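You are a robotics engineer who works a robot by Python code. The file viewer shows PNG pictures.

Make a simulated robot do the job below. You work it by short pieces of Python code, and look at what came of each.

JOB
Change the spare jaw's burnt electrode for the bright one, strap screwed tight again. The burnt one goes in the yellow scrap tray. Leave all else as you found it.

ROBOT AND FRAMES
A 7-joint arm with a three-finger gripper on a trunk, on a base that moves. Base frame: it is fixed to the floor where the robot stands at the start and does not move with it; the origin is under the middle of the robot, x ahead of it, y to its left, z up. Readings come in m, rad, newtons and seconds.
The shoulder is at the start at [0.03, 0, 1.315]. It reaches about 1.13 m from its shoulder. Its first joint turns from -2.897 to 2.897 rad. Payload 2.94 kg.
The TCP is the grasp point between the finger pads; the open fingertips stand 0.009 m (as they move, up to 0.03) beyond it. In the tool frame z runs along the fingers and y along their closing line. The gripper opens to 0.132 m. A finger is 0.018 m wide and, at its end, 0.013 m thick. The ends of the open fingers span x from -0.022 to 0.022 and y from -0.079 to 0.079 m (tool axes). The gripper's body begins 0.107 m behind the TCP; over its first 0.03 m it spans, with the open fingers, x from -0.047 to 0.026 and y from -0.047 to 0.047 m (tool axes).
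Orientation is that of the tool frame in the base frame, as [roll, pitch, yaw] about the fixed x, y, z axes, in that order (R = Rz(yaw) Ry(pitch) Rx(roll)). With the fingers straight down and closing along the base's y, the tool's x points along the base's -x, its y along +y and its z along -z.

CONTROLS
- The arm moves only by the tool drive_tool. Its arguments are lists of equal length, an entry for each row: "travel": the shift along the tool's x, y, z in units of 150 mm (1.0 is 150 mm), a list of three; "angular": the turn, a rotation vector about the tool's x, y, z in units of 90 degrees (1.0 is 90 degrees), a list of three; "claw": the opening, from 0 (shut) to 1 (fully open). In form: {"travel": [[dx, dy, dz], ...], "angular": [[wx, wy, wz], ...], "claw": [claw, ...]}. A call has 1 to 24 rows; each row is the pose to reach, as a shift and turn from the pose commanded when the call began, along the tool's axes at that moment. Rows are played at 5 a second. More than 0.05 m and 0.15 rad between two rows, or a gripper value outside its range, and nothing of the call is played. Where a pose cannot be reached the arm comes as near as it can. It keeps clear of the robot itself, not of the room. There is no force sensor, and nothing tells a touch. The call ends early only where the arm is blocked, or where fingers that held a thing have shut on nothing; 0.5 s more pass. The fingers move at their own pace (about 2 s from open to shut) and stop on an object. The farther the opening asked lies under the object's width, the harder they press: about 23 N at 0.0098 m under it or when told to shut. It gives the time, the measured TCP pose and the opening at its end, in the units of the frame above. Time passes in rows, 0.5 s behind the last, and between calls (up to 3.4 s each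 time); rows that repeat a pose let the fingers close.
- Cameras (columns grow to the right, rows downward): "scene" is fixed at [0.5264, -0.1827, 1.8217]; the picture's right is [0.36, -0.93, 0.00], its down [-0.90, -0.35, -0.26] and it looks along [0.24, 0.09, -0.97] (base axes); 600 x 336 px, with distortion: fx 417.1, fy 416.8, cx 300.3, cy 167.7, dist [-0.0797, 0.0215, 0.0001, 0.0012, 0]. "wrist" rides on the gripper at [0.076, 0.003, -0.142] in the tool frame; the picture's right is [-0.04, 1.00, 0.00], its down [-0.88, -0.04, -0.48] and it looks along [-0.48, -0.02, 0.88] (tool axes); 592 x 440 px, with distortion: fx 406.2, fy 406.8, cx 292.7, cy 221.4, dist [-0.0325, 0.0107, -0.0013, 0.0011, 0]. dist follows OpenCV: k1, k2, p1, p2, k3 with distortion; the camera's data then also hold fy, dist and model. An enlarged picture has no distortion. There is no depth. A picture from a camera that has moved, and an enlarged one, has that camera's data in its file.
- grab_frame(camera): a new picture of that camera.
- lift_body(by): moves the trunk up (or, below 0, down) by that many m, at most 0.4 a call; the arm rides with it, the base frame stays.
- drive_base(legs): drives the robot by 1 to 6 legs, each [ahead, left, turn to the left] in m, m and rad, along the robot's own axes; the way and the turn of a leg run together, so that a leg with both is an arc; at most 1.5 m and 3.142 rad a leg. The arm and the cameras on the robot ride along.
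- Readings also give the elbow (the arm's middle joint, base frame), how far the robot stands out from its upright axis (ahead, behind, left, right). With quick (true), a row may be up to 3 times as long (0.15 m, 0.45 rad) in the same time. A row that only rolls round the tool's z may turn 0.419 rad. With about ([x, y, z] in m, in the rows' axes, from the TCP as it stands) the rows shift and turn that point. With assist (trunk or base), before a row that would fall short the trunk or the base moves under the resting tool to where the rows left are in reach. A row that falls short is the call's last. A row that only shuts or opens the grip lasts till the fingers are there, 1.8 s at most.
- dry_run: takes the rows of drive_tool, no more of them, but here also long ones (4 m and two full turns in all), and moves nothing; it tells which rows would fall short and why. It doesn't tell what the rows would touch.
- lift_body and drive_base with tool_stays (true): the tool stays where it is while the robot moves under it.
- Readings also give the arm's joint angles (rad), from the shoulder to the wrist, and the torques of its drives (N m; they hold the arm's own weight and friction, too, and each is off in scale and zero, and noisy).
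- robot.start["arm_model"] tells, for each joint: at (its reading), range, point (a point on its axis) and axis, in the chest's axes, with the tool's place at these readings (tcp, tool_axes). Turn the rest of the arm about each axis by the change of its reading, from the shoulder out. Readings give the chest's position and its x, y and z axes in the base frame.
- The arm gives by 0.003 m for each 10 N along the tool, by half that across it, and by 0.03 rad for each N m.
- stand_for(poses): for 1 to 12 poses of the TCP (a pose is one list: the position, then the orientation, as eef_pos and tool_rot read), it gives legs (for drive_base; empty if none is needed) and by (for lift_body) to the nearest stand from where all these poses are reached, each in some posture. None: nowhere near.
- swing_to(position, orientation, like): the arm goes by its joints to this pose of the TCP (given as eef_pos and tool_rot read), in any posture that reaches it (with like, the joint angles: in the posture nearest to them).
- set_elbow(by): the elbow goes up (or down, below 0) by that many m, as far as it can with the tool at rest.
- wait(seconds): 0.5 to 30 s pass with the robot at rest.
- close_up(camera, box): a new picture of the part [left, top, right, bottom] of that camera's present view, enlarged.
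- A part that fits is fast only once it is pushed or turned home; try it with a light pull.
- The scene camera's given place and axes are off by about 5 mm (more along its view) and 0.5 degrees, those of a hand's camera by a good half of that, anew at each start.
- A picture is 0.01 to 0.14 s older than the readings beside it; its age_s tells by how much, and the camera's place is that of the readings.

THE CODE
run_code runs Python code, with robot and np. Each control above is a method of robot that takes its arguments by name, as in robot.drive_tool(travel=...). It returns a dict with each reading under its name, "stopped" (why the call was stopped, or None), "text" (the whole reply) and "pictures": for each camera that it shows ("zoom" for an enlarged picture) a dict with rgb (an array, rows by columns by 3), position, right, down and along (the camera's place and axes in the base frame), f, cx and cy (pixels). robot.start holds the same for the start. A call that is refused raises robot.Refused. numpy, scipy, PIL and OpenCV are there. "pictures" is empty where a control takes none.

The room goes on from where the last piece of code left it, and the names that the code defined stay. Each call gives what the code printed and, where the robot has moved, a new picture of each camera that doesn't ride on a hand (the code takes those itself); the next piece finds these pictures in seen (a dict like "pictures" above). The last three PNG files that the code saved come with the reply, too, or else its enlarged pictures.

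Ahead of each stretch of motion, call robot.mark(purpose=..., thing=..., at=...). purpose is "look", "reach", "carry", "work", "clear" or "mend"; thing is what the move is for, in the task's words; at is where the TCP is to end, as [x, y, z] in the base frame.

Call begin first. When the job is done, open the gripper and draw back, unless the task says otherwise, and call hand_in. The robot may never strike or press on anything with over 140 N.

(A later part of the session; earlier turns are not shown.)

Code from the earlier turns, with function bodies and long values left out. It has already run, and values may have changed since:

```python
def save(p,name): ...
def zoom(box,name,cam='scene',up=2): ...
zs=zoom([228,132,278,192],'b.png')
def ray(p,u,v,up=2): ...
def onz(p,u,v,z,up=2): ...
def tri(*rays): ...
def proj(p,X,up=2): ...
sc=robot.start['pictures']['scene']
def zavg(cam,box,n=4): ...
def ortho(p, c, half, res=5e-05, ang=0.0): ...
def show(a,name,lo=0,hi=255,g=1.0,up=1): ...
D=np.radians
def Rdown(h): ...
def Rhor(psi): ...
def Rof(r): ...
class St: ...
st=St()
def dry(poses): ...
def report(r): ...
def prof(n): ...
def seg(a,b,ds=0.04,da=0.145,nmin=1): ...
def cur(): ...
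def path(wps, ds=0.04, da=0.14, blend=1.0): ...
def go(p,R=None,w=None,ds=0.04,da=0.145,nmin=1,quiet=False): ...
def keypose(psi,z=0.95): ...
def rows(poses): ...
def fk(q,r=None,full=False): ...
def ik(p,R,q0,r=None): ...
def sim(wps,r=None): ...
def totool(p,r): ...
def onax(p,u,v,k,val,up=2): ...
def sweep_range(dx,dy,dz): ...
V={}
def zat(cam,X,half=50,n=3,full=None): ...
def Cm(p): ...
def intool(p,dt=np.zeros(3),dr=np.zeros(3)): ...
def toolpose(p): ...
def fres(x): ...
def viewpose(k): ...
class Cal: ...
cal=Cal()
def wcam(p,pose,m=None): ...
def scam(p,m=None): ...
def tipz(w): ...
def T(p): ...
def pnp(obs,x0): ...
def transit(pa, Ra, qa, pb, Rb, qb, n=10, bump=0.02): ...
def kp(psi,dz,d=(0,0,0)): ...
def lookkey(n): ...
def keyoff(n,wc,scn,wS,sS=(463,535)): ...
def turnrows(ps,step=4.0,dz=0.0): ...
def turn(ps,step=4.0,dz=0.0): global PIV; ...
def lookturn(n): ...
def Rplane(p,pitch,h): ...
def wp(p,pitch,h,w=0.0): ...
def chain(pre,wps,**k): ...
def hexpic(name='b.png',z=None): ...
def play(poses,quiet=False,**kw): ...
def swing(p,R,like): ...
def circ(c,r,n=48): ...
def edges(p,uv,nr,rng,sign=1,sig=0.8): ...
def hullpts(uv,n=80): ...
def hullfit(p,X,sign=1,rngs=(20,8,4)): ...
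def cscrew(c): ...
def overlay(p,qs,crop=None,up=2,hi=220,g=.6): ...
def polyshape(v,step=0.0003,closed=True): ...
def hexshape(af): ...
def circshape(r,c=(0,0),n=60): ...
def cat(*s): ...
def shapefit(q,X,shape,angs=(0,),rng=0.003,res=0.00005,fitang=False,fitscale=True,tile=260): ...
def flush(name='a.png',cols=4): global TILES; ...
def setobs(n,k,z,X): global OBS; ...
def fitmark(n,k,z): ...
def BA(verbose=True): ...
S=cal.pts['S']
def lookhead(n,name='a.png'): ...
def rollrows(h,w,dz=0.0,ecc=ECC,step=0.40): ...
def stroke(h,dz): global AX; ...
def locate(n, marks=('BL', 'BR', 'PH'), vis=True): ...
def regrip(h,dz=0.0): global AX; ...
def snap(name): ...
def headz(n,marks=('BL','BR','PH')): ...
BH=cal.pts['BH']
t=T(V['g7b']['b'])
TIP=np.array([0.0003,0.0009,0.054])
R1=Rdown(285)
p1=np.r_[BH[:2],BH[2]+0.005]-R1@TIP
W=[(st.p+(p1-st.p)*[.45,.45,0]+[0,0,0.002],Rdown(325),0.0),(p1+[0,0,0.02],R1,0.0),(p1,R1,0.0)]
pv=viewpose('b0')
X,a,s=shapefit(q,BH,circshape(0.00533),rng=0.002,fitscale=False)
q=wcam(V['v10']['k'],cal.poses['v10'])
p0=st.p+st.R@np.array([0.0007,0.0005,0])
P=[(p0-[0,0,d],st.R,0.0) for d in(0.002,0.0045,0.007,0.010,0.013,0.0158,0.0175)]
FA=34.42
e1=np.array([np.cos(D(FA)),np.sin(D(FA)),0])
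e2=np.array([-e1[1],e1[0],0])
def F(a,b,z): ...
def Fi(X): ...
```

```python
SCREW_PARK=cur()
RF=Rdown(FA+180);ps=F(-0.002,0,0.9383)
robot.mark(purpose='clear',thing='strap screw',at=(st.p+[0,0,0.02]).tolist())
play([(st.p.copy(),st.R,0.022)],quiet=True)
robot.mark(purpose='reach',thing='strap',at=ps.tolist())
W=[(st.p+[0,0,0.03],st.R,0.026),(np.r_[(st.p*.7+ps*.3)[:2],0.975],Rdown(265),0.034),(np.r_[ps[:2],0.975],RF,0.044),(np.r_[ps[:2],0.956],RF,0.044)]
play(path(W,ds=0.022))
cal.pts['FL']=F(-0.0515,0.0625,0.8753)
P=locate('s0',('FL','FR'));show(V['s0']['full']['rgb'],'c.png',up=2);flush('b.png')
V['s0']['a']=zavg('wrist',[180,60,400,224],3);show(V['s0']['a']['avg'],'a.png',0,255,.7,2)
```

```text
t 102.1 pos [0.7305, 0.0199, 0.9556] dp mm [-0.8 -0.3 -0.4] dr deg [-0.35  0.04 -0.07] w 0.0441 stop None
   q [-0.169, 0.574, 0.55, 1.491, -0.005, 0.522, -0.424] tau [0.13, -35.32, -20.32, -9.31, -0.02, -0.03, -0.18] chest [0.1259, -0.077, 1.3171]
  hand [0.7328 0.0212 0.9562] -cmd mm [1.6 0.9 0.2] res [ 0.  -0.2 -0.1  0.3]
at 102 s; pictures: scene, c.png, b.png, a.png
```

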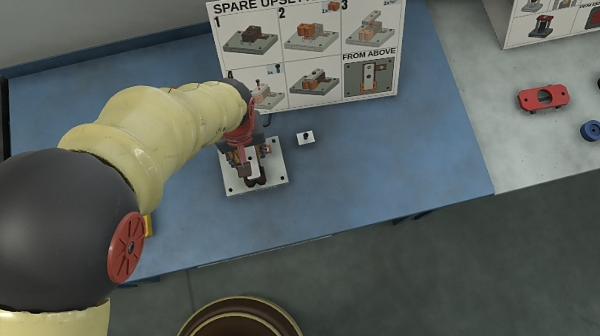

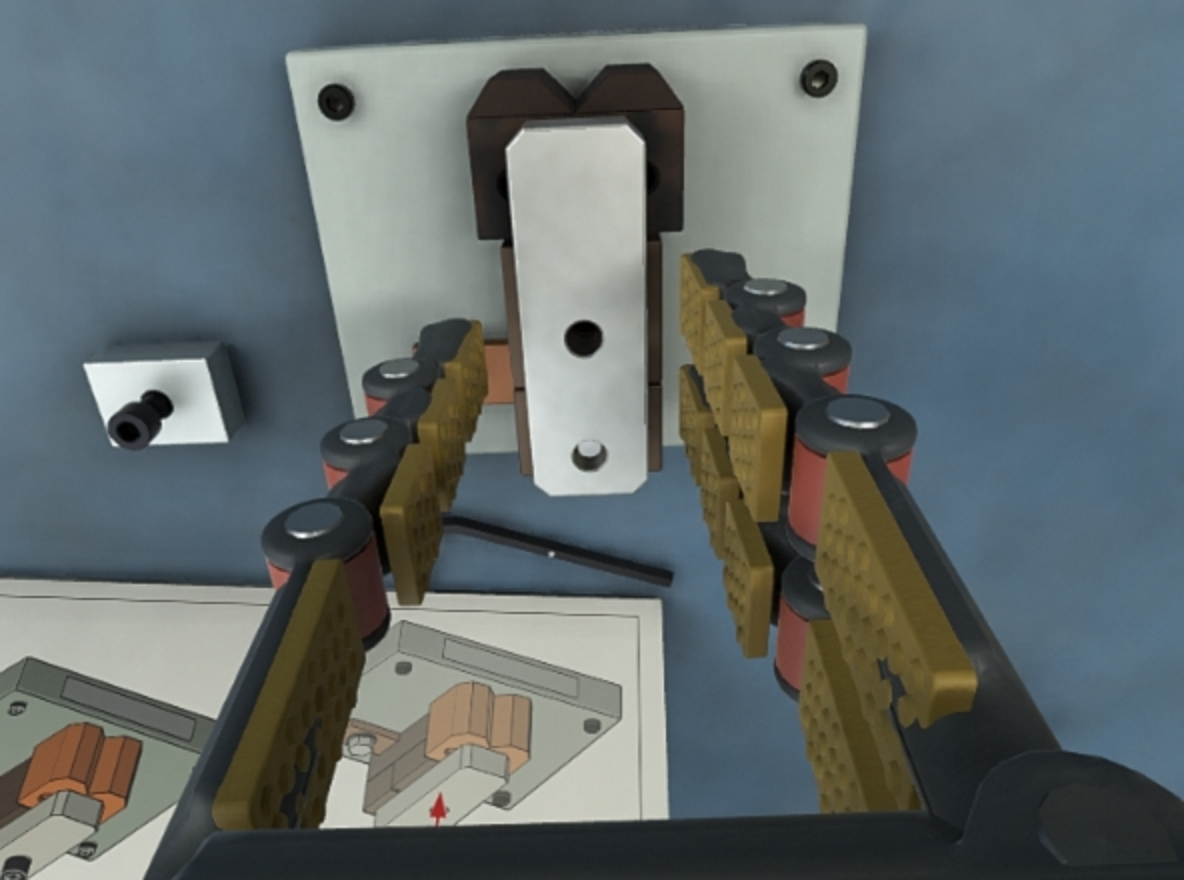

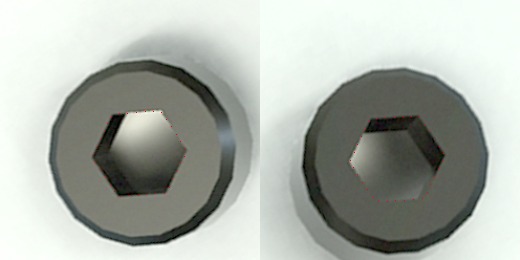

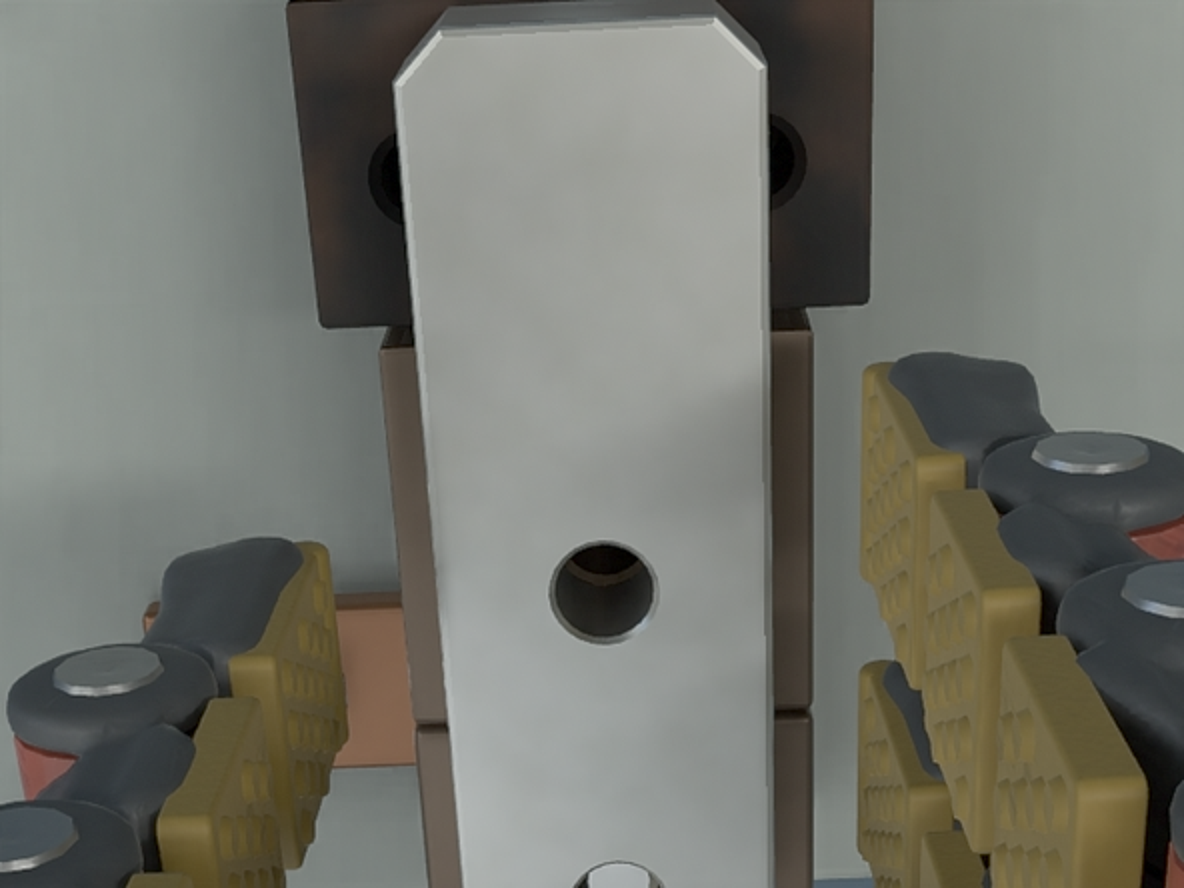

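```python
ZS=0.9178
def strapholes(n,P,c,z,ang=None):
    ang=D(FA if ang is None else ang);e=np.array([np.cos(ang),np.sin(ang),0]);c=np.r_[c[:2],z]
    zz=zat('wrist',c+0.016*e,62,3,wcam(V[n]['full'],P));V[n]['h']=zz;q=wcam(zz,P)
    A,_,s1=shapefit(q,c,circshape(0.0048),rng=0.004);B,_,s2=shapefit(q,c+0.0317*e,circshape(0.0048),rng=0.004)
    d=B-A;print('  holes',Fi(A),Fi(B),'dist',np.linalg.norm(d).round(5),'ang',np.degrees(np.arctan2(d[1],d[0])).round(2),'tool',P[1].T@(A-P[0]),P[1].T@(B-P[0]),round(s1,3),round(s2,3));return A,B
A,B=strapholes('s0',P,S,ZS)
d=P[1].T@(A-P[0]);pg=st.p+st.R@np.array([d[0]+0.002,d[1],d[2]-0.0205])
play(seg(cur(),(pg,st.R,0.042),ds=0.007)+[(pg,st.R,0.0)])
P=locate('s1',('FL','FR'));A,B=strapholes('s1',P,S,ZS);flush('b.png',6);show(V['s1']['full']['rgb'],'c.png',up=2)
STRAP_GRIP=(cur(),P,A,B)
```

```text
holes [-0.0003 -0.      0.9178] [0.0314 0.0002 0.9178] dist 0.03172 ang 34.78 tool [-0.      0.0002  0.0384] [-0.0318  0.0004  0.0383] 0.985 1.005
t 104.3 pos [0.7296, 0.0204, 0.9386] dp mm [0.1 1.1 0.5] dr deg [-0.48  0.23  0.05] w 0.03 stop None
   q [-0.169, 0.604, 0.56, 1.477, -0.009, 0.501, -0.424] tau [1.34, -35.83, -21.12, -9.95, -0.5, -0.25, 0.04] chest [0.1248, -0.0774, 1.3166]
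  hand [0.7305 0.0196 0.9383] -cmd mm [1.  0.3 0.3] res [ 0.  -0.1 -0.   0.2]
  holes [-0.0004 -0.0005  0.9178] [ 0.0313 -0.0002  0.9178] dist 0.0317 ang 34.93 tool [-0.0027 -0.0003  0.0205] [-0.0344 -0.0001  0.0203] 0.986 1.005
at 104 s; pictures: scene, b.png, c.png
```

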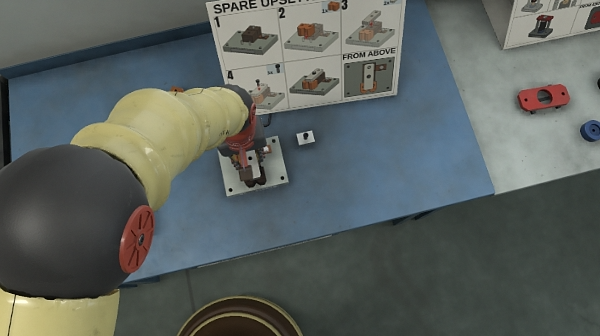

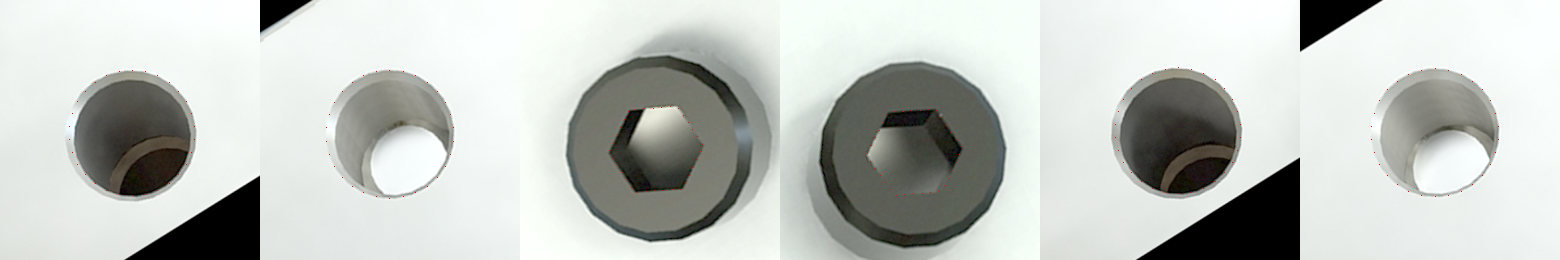

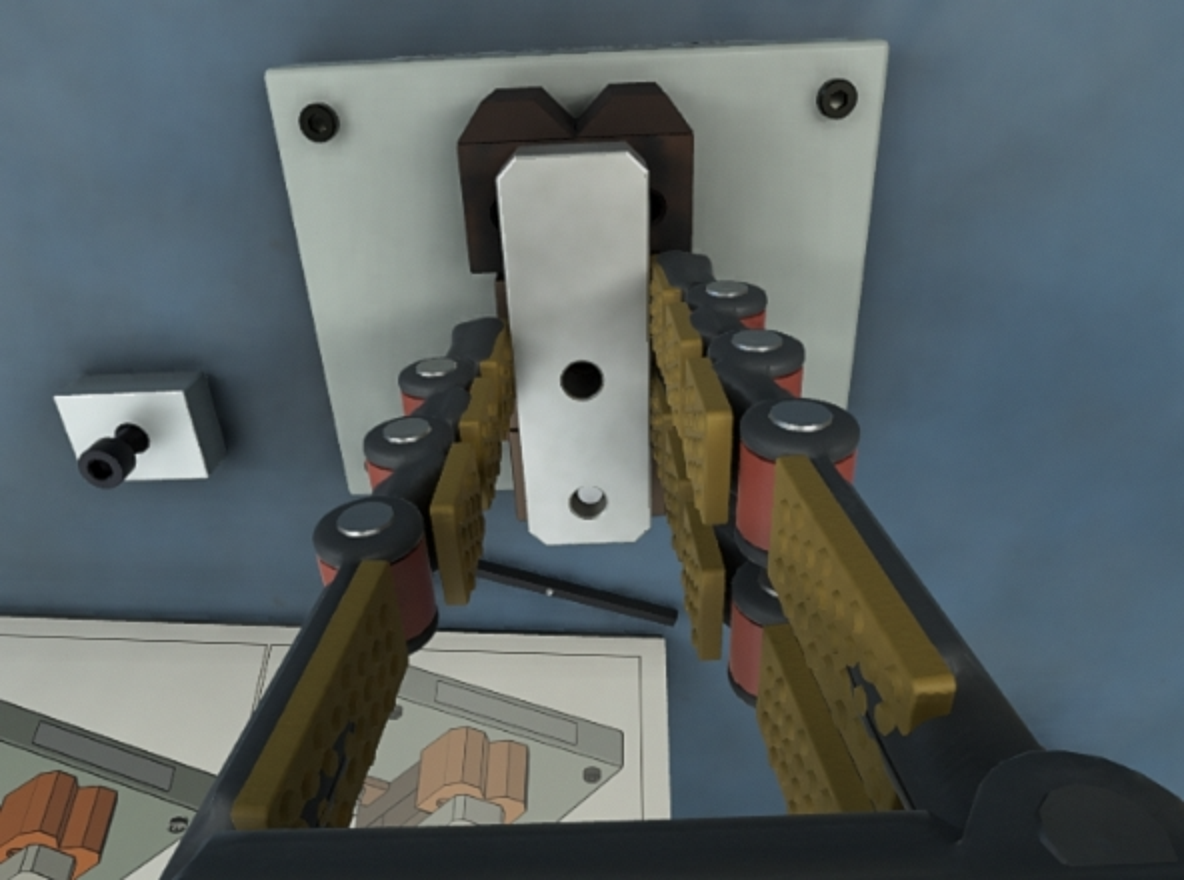

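```python
q=wcam(V['b0']['e'],viewpose('b0'));X=onz(q,798,636,ZS-0.0005);o,d=ray(q,705,497);t=((X-o)[:2]@d[:2])/(d[:2]@d[:2]);print('strap bottom',(o+d*t)[2])
X=onz(q,755,370,0.9058);o,d=ray(q,557,97);t=((X-o)[:2]@d[:2])/(d[:2]@d[:2]);print('plate',(o+d*t)[2],Fi(X))
pdn=F(-0.002,0.125,cal.zt+0.012+0.0205)
robot.mark(purpose='carry',thing='strap to the bench',at=pdn.tolist())
p0=st.p+0.0003*e2+0.0003*e1
play([(p0+[0,0,d],st.R,0.0) for d in(0.002,0.005,0.009,0.014,0.018)])
P=locate('s2',('FL','FR'));A,B=strapholes('s2',P,S,P[0][2]-0.0204);TILES=[]
bt=P[1].T@(B-P[0])
if abs(bt[0]+0.0344)<0.0008 and st.last['gripper_width']>0.028:
    W=[(F(-0.002,0.05,0.962),RF,0.0),(F(-0.002,0.12,0.945),RF,0.0),(pdn+[0,0,0.012],RF,0.0)]
    play(path(W,ds=0.025)+[(pdn+[0,0,0.005],RF,0.0),(pdn+[0,0,0.001],RF,0.0),(pdn-[0,0,0.001],RF,0.0)])
    snap('s3');show(V['s3']['full']['rgb'],'c.png',up=2)
else: show(V['s2']['full']['rgb'],'c.png',up=2)
```

```text
strap bottom 0.9044633956474946
plate 0.8753145996501317 [-0.0479 -0.0286  0.9058]
t 105.8 pos [0.7304, 0.0207, 0.9579] dp mm [0.8 0.9 1.8] dr deg [-0.33  0.12 -0.01] w 0.03 stop None
   q [-0.169, 0.588, 0.518, 1.515, -0.009, 0.518, -0.422] tau [0.91, -37.48, -19.44, -10.65, -0.11, -0.12, -0.1] chest [0.1252, -0.0776, 1.3166]
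  hand [0.7312 0.0198 0.9562] -cmd mm [1.6 0.1 0.2] res [-0.3 -0.2  0.1  0.2]
  holes [ 0.0002 -0.0004  0.9358] [ 0.032  -0.0004  0.9358] dist 0.03186 ang 34.52 tool [-0.0026 -0.0001  0.0204] [-0.0344 -0.0001  0.0203] 1.024 1.005
t 108.3 pos [0.6607, 0.1236, 0.884] dp mm [0.1 0.2 3.9] dr deg [-0.14  0.04 -0.01] w 0.03 stop None
   q [-0.377, 0.649, 0.6, 1.529, -0.005, 0.361, -0.216] tau [0.54, -31.94, -17.95, -7.23, -0.08, -0.67, -0.09] chest [0.1237, -0.077, 1.3165]
at 108 s; pictures: scene, c.png
```

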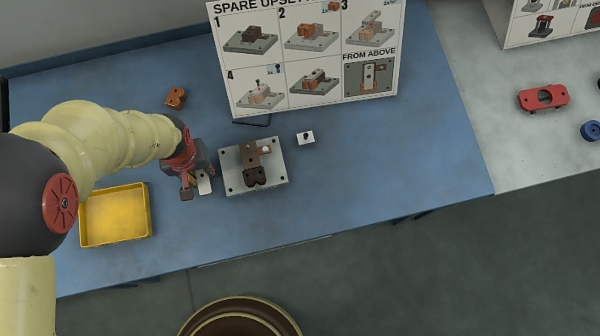

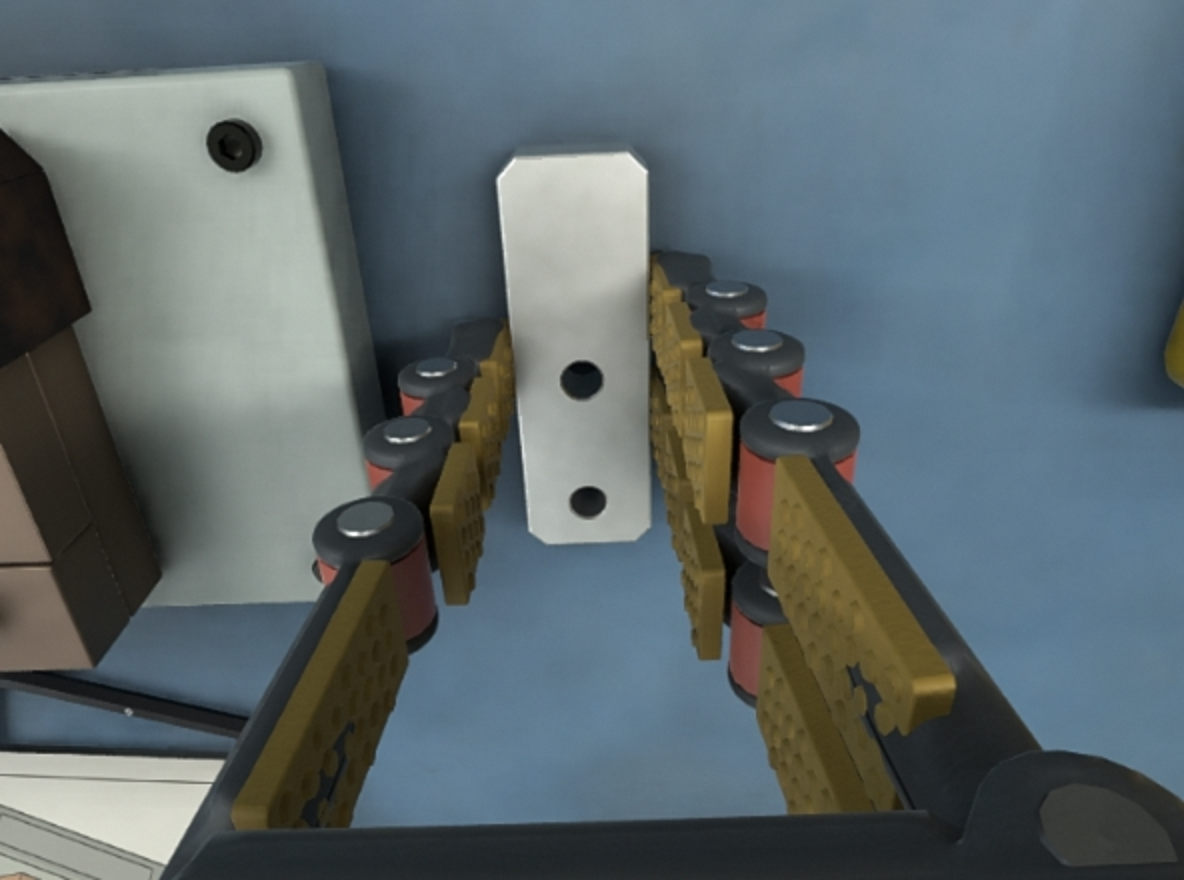

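```python
zj1=zavg('scene',[207,136,302,190],6);show(zj1['avg'],'a.png',0,160,.6,2)
ze1=zavg('scene',[145,81,205,115],6)
ZE=0.9038
q=scam(zj1)
EH=[shapefit(q,F(-0.037,s*0.0148,ZE),circshape(0.0042),rng=0.003) for s in(1,-1)]
for X,a,s in EH:print(Fi(X),s)
for n in('E1','E2'):X,a,s=shapefit(scam(ze1),cal.pts[n],circshape(0.0042),rng=0.001);print(X,s)
flush('b.png')
for uv in [(78,193),(146,181),(152,235),(81,248)]: print('tray',onz(scam(sc),*uv,cal.zt+0.025,1))
show(V['g7']['t']['avg'],'c.png',0,255,1,2)
```

```text
[-0.0343  0.0152  0.9038] 0.7516572861212272
[-0.0343 -0.0147  0.9038] 0.7473331370612566
[0.806  0.2704 0.882 ] 0.7754310386159647
[0.8358 0.2719 0.882 ] 0.7766886133832194
tray [0.5154 0.384  0.8736]
tray [0.6019 0.2414 0.8736]
tray [0.4919 0.1721 0.8736]
tray [0.4029 0.3156 0.8736]
at 108 s; pictures: a.png, b.png, c.png
```

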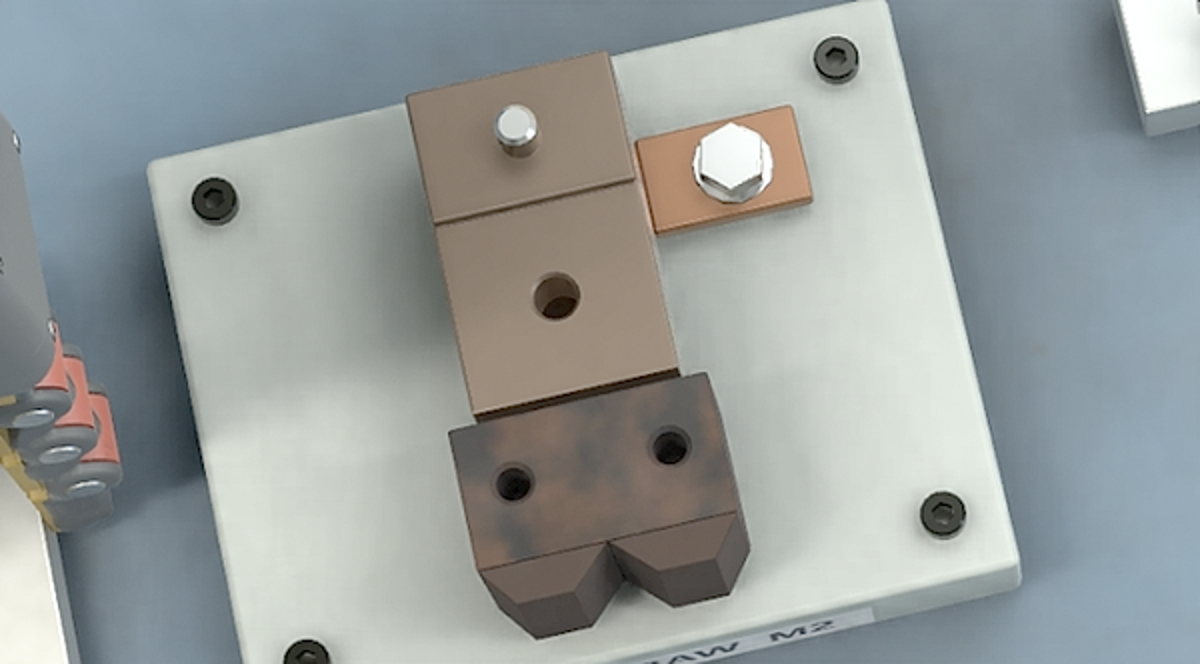

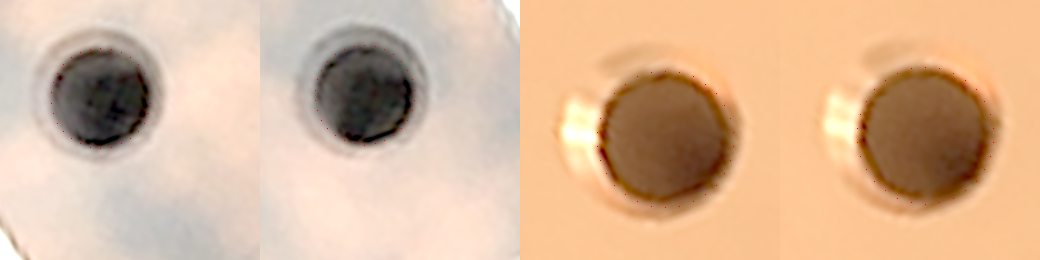

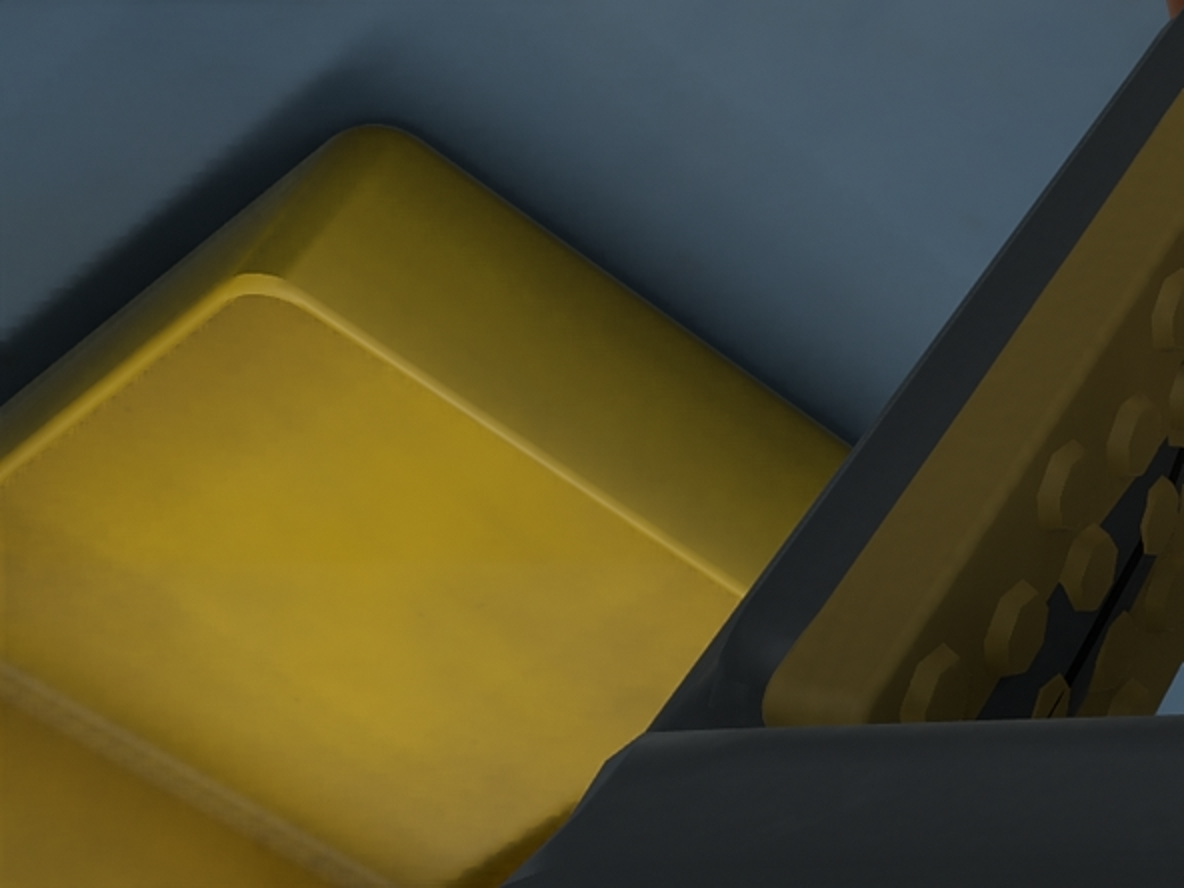

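```python
q=wcam(V['g7']['t'],V['g7']['pose']);X=onz(q,375,124,cal.zt);o,d=ray(q,253,274);t=((X-o)[:2]@d[:2])/(d[:2]@d[:2]);print('tray rim',(o+d*t),X)
STRAP_PARK=(st.p+[0,0,0.003],st.R.copy())
pe=F(-0.034,0,0.9153)
robot.mark(purpose='clear',thing='strap',at=(st.p+[0,0,0.03]).tolist())
play([(st.p+[0,0,0.002],st.R,0.0),(st.p+[0,0,0.002],st.R,0.044)],quiet=True)
robot.mark(purpose='reach',thing='burnt electrode',at=pe.tolist())
OFF=np.array([0.001,0.0003,0.0003])
W=[(st.p+[0,0,0.045],RF,0.05),(F(-0.015,0.08,0.962),RF,0.06),(F(-0.034,0.005,0.96),RF,0.064),(F(-0.034,0,0.942)-OFF,RF,0.064)]
play(path(W,ds=0.025))
def eholes(n,P,c,z,ang):
    e=np.array([-np.sin(D(ang)),np.cos(D(ang)),0]);c=np.r_[c[:2],z]
    zz=zat('wrist',c,70,3,wcam(V[n]['full'],P));V[n]['h']=zz;q=wcam(zz,P);H=[]
    for s in(1,-1):
        X,_,k=shapefit(q,c+s*0.015*e-[0,0,0.001],circshape(0.0032),rng=0.003)
        X2,_,k2=shapefit(q,X+[0,0,0.001],circshape(0.0042),rng=0.0003);H.append((X+[0,0,0.001]+X2)/2)
    d=H[0]-H[1];m=(H[0]+H[1])/2;a=np.degrees(np.arctan2(d[1],d[0]))-90;dt=P[1].T@d
    print('  mid',m,Fi(m),'dist',np.linalg.norm(d).round(5),'ang',round(a%360,2),'tool',P[1].T@(m-P[0]),'tool ang',np.degrees(np.arctan2(-dt[0],dt[1])).round(2));show(zz['avg'],'a.png',0,200,.6,2);return m,a,np.linalg.norm(d)
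P=locate('e0',('FL','FR'));m,a,L=eholes('e0',P,pe,ZE,FA);flush('b.png',6);show(V['e0']['full']['rgb'],'c.png',up=2)
```

```text
tray rim [0.5921 0.2475 0.8807] [0.5913 0.2467 0.8486]
t 112.0 pos [0.7045, 0.0024, 0.9423] dp mm [0.6 0.5 0.6] dr deg [-0.05  0.03  0.16] w 0.0643 stop None
   q [-0.143, 0.555, 0.569, 1.566, 0.003, 0.449, -0.463] tau [1.05, -34.51, -18.97, -8.51, -0.27, -0.17, -0.18] chest [0.1255, -0.0779, 1.3175]
  hand [0.7053 0.0025 0.9417] -cmd mm [1.4 0.7 0. ] res [-0.   0.2 -0.1 -0.1]
  mid [0.7044 0.0022 0.9038] [-0.0343  0.0003  0.9038] dist 0.02983 ang 34.45 tool [0.0009 0.0002 0.0379] tool ang 0.15
at 112 s; pictures: scene, a.png, b.png, c.png
```

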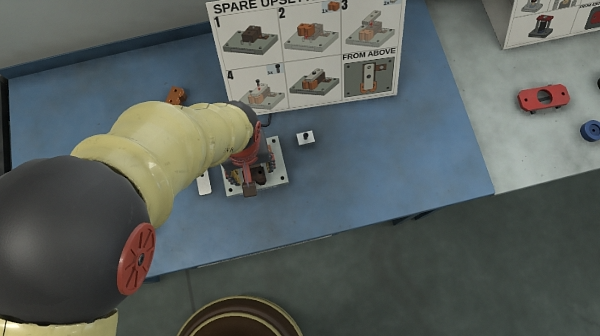

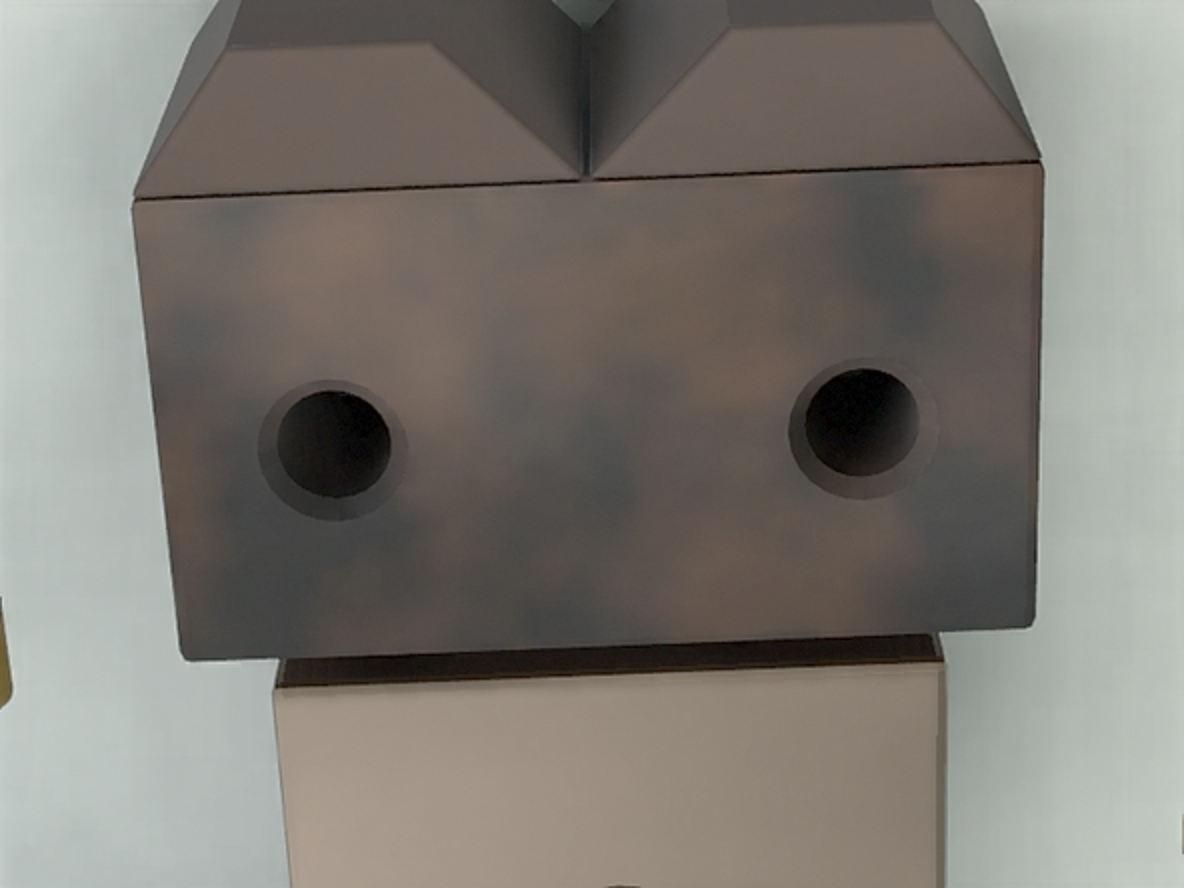

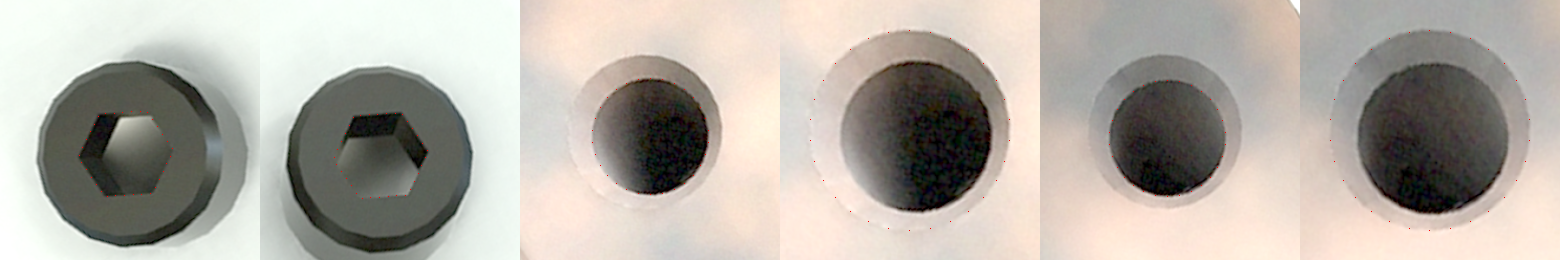

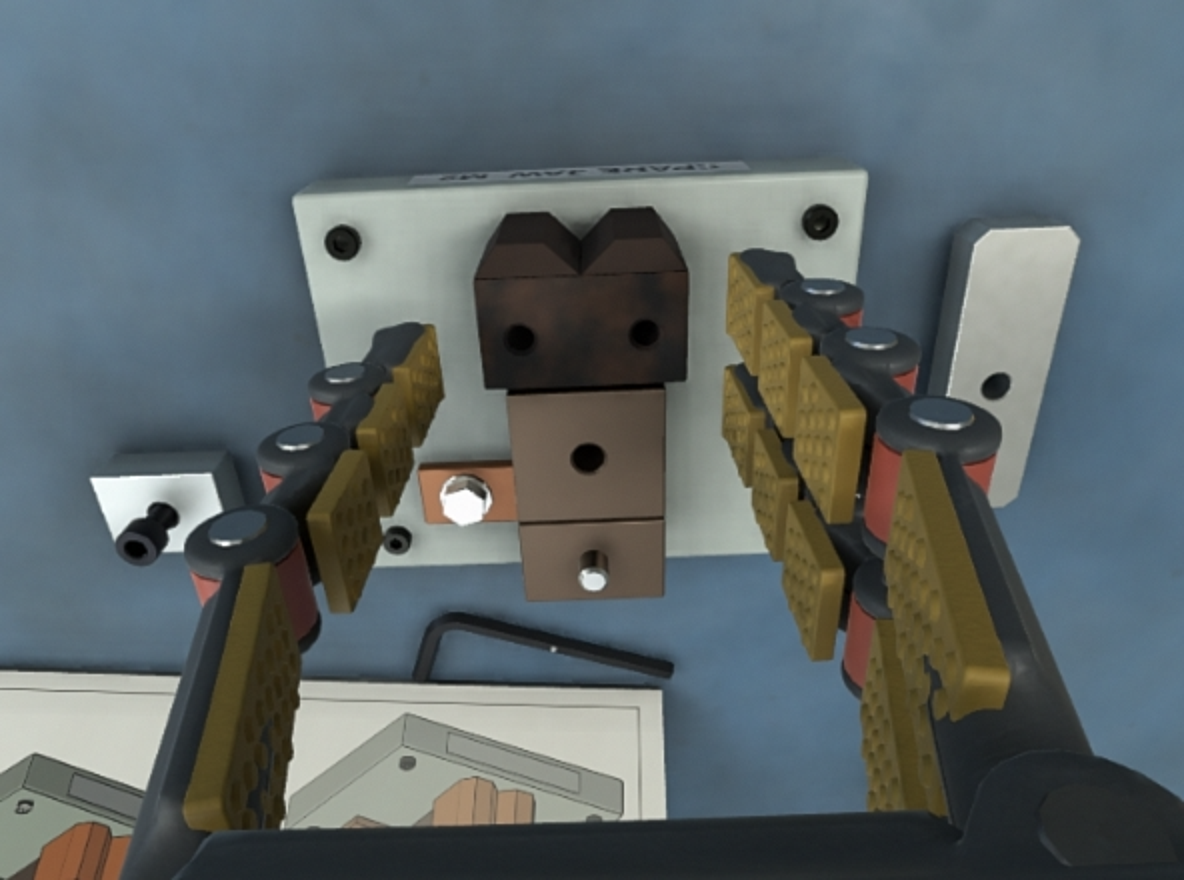

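```python
EM=m.copy();V['e0']['key']=zavg('wrist',[195,270,345,382],3);V['e0']['pin']=zavg('wrist',[235,210,360,303],3)
pg=st.p+st.R@np.array([0.0008,0.0001,0.0264])
play(seg(cur(),(pg,st.R,0.062),ds=0.009)+[(pg,st.R,0.0)])
P=locate('e1',('FL','FR'));m,a,L=eholes('e1',P,pe,ZE,FA);E_GRIP=(cur(),P,m);TILES=[]
TR=np.array([0.503,0.277,0])
robot.mark(purpose='carry',thing='burnt electrode to the yellow scrap tray',at=[TR[0],TR[1],0.896])
p0=st.p.copy();play([(p0+[0,0,d],st.R,0.0) for d in(0.002,0.005,0.009,0.013,0.018,0.023,0.027)])
P=locate('e2',('FL','FR'));m2,a,L=eholes('e2',P,pe,ZE+P[0][2]-E_GRIP[1][0][2],FA);TILES=[];show(V['e2']['full']['rgb'],'c.png',up=2)
```

```text
t 114.3 pos [0.703, 0.0017, 0.9151] dp mm [-0.1  0.2 -0.2] dr deg [-0.11 -0.    0.16] w 0.05 stop None
   q [-0.143, 0.6, 0.583, 1.539, 0.002, 0.415, -0.461] tau [2.2, -35.18, -20.22, -9.34, -0.27, -0.31, -0.13] chest [0.1253, -0.0776, 1.3175]
  hand [0.7048 0.0021 0.9157] -cmd mm [1.6 0.7 0.4] res [ 0.   0.1 -0.1  0.1]
  mid [0.7046 0.0019 0.9038] [-0.0343 -0.      0.9038] dist 0.02982 ang 34.46 tool [ 0.0002 -0.0001  0.0119] tool ang 0.14
t 116.1 pos [0.7032, 0.002, 0.9438] dp mm [0.1 0.5 1.5] dr deg [-0.08 -0.05  0.16] w 0.0494 stop None
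   q [-0.143, 0.55, 0.572, 1.569, 0.002, 0.445, -0.459] tau [1.08, -35.51, -21.85, -9.07, -0.2, -0.19, -0.09] chest [0.1257, -0.0779, 1.3175]
  hand [0.7052 0.0019 0.9427] -cmd mm [2.  0.4 0.4] res [-0.1  0.1 -0.   0. ]
  mid [0.7051 0.0017 0.9309] [-0.034  -0.0005  0.9309] dist 0.02967 ang 34.24 tool [ 0.0002 -0.0002  0.0119] tool ang 0.37
at 116 s; pictures: scene, a.png, c.png
```

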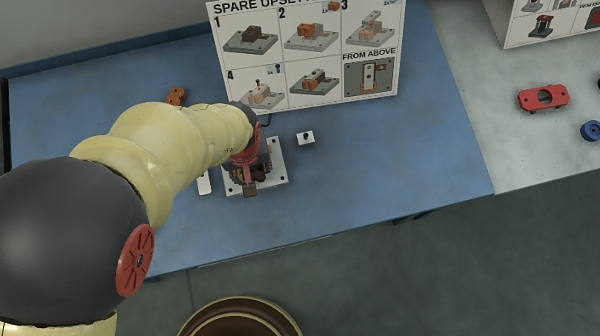

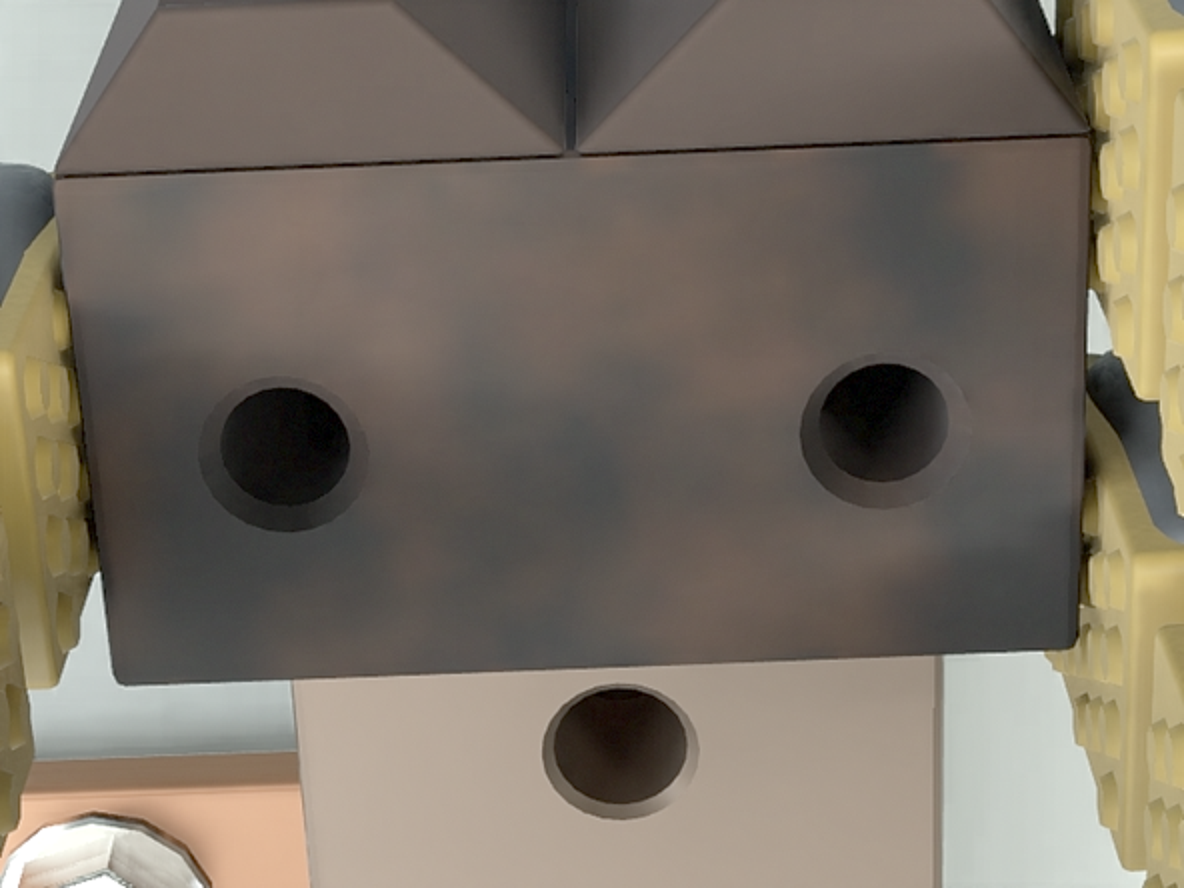

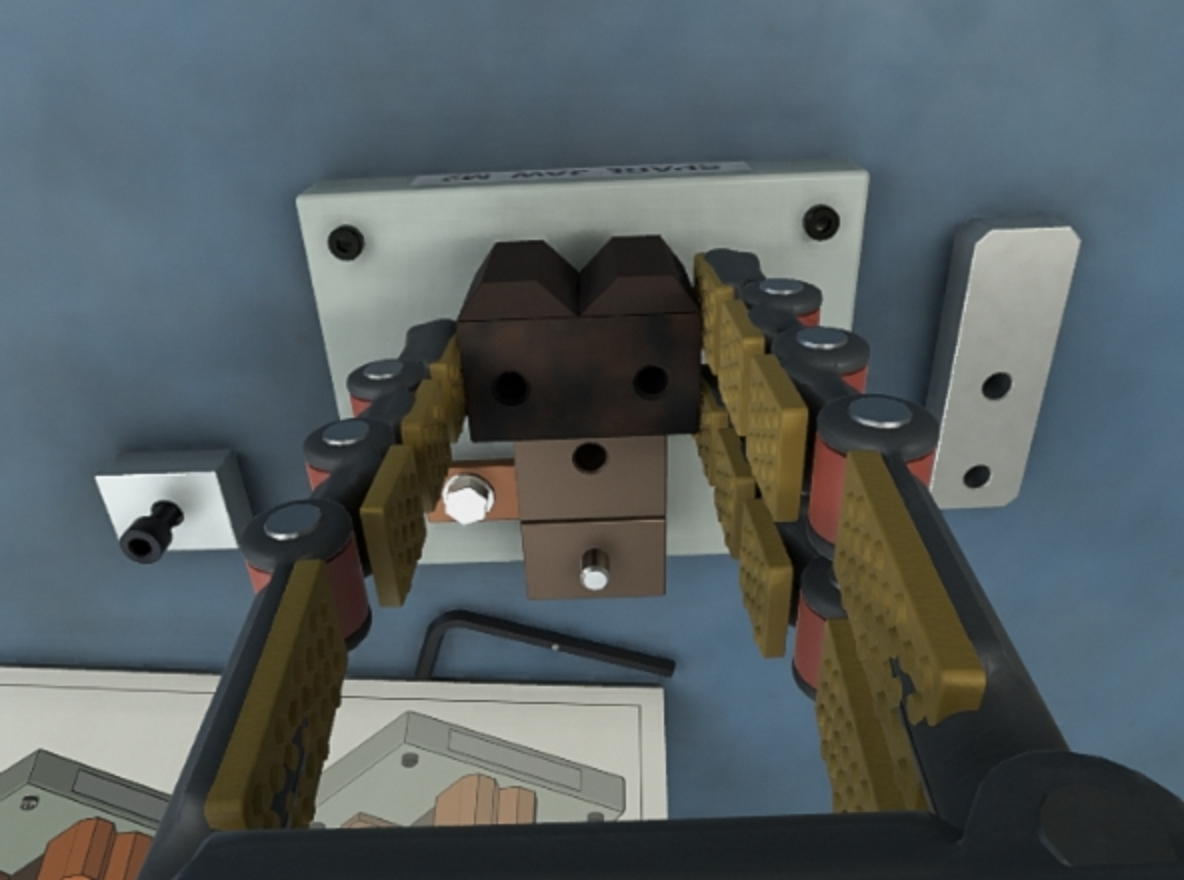

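```python
pt=np.array([0.503,0.275,0.8965])
W=[(F(-0.045,0.008,0.96),RF,0.0),(pt+[0.02,-0.027,0.058],RF,0.0),(pt+[0,0,0.035],RF,0.0),(pt+[0,0,0.012],RF,0.0)]
play(path(W,ds=0.035)+[(pt+[0,0,d],RF,0.0) for d in(0.006,0.002,0)])
snap('tr');show(V['tr']['full']['rgb'],'c.png',up=2)
zj2=zavg('scene',[207,136,302,190],6);show(zj2['avg'],'a.png',0,200,.6,2)
```

```text
t 119.8 pos [0.5037, 0.2744, 0.8982] dp mm [ 0.7 -0.6  1.7] dr deg [-0.09  0.08  0.11] w 0.0494 stop None
   q [-0.784, 0.531, 0.67, 1.646, 0.002, 0.29, 0.182] tau [0.57, -32.48, -19.67, -7.15, -0.34, -0.16, -0.05] chest [0.1239, -0.0745, 1.3165]
at 120 s; pictures: scene, c.png, a.png
```

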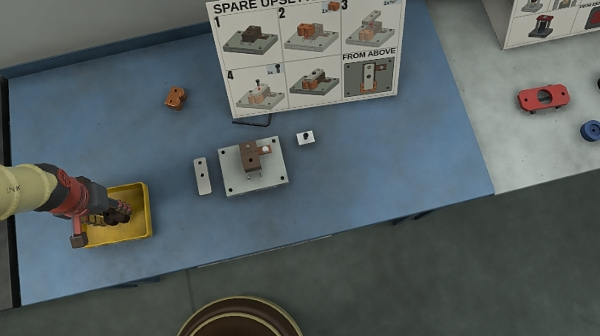

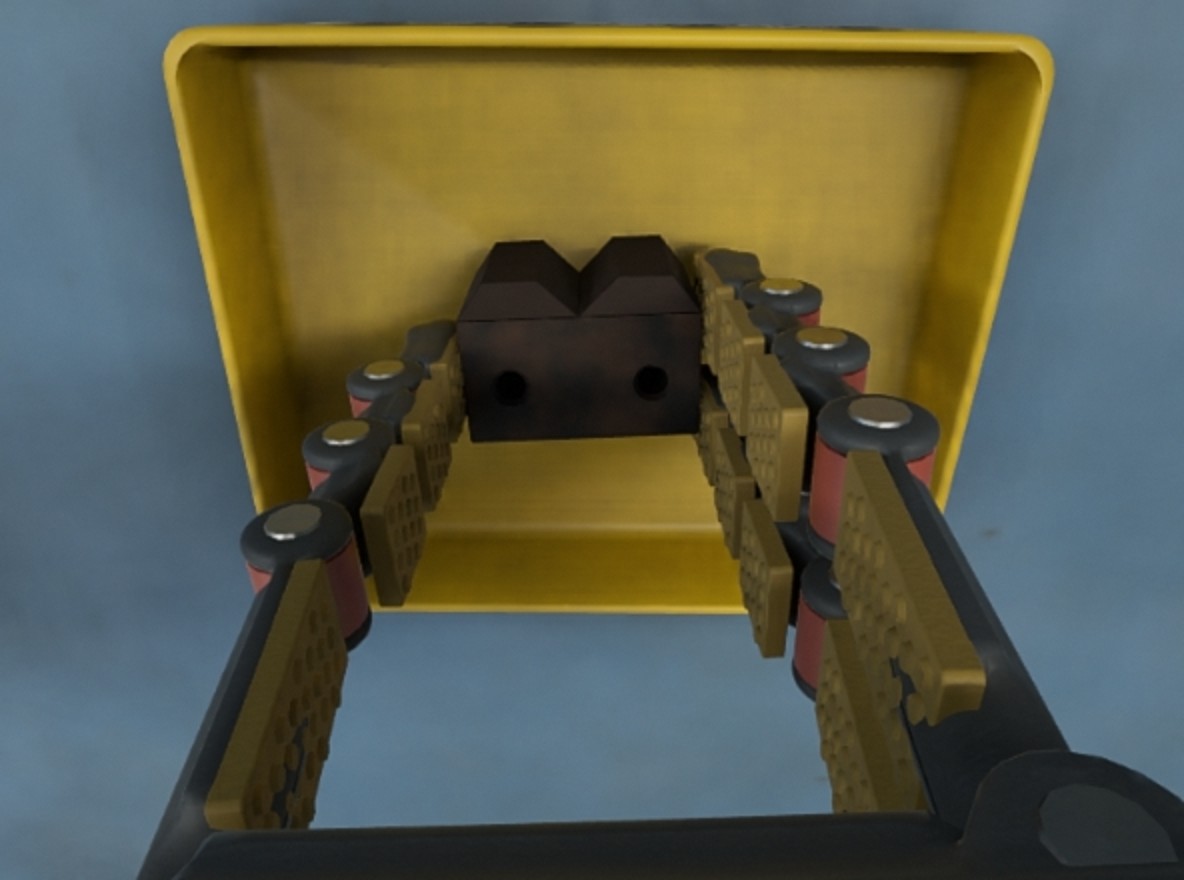

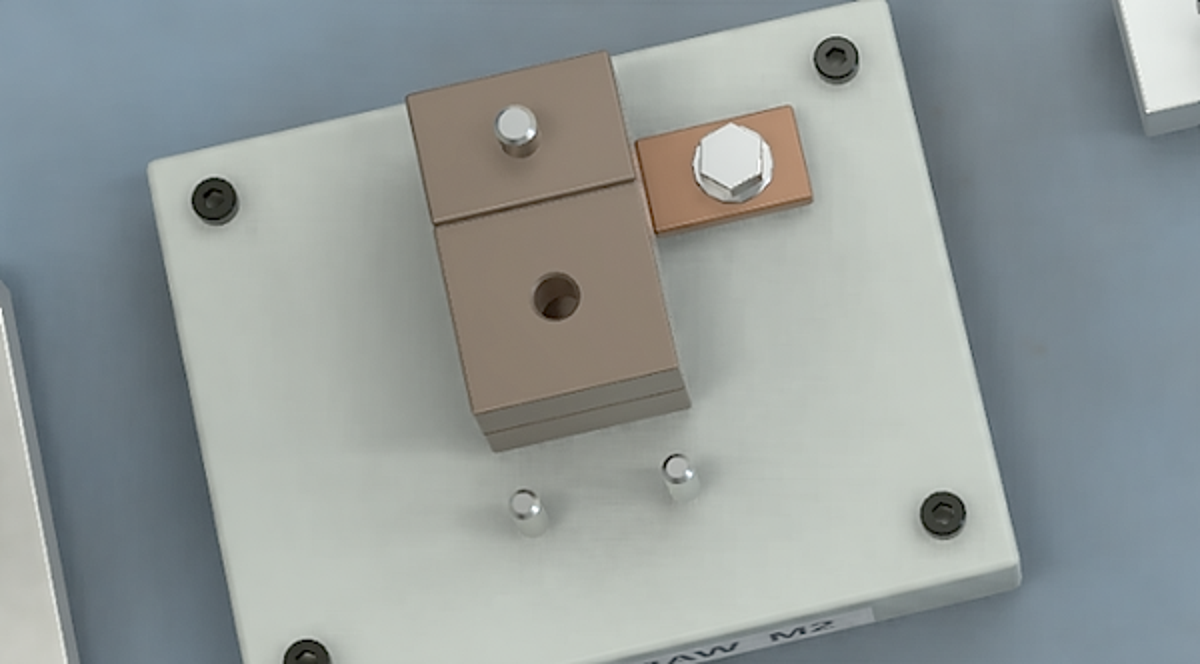

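```python
q=scam(zj2)
for uv,s in[((524,502),1),((677,466),-1)]:
    o,d=ray(q,*uv);X=EM+s*0.0149*e2;t=((X-o)[:2]@d[:2])/(d[:2]@d[:2]);print('pin top',Fi(o+d*t))
BE=np.array([0.8212,0.2716,0.8826]);RB=Rdown(272.9)
play([(st.p-[0,0,0.0015],st.R,0.0),(st.p-[0,0,0.0015],st.R,0.064)],quiet=True)
robot.mark(purpose='reach',thing='bright electrode',at=(BE+[0,0,0.012]).tolist())
W=[(st.p+[0,0,0.05],RF,0.064),(st.p+[0.05,0,0.065],Rdown(225),0.064),(BE+[-0.02,0,0.07],RB,0.064),(BE+[0,0,0.038]-OFF,RB,0.064)]
play(path(W,ds=0.04))
snap('n0');P=viewpose('n0');m,a,L=eholes('n0',P,BE,BE[2],92.9);flush('b.png');show(V['n0']['full']['rgb'],'c.png',up=2)
```

```text
pin top [-0.0342  0.0149  0.8887]
pin top [-0.0343 -0.0148  0.8893]
t 124.3 pos [0.8202, 0.2722, 0.9202] dp mm [ 0.   0.9 -0.1] dr deg [0.1  0.27 0.07] w 0.0638 stop None
   q [-0.48, 1.021, 0.326, 0.965, 0.005, 0.824, -1.145] tau [0.48, -45.4, -22.77, -12.23, -0.09, 0.02, -0.05] chest [0.1259, -0.0747, 1.3167]
  mid [0.8214 0.2724 0.8826] [0.2149 0.157  0.8826] dist 0.02969 ang 92.89 tool [-0.0007 -0.0011  0.0376] tool ang 0.05
at 124 s; pictures: scene, a.png, b.png, c.png
```

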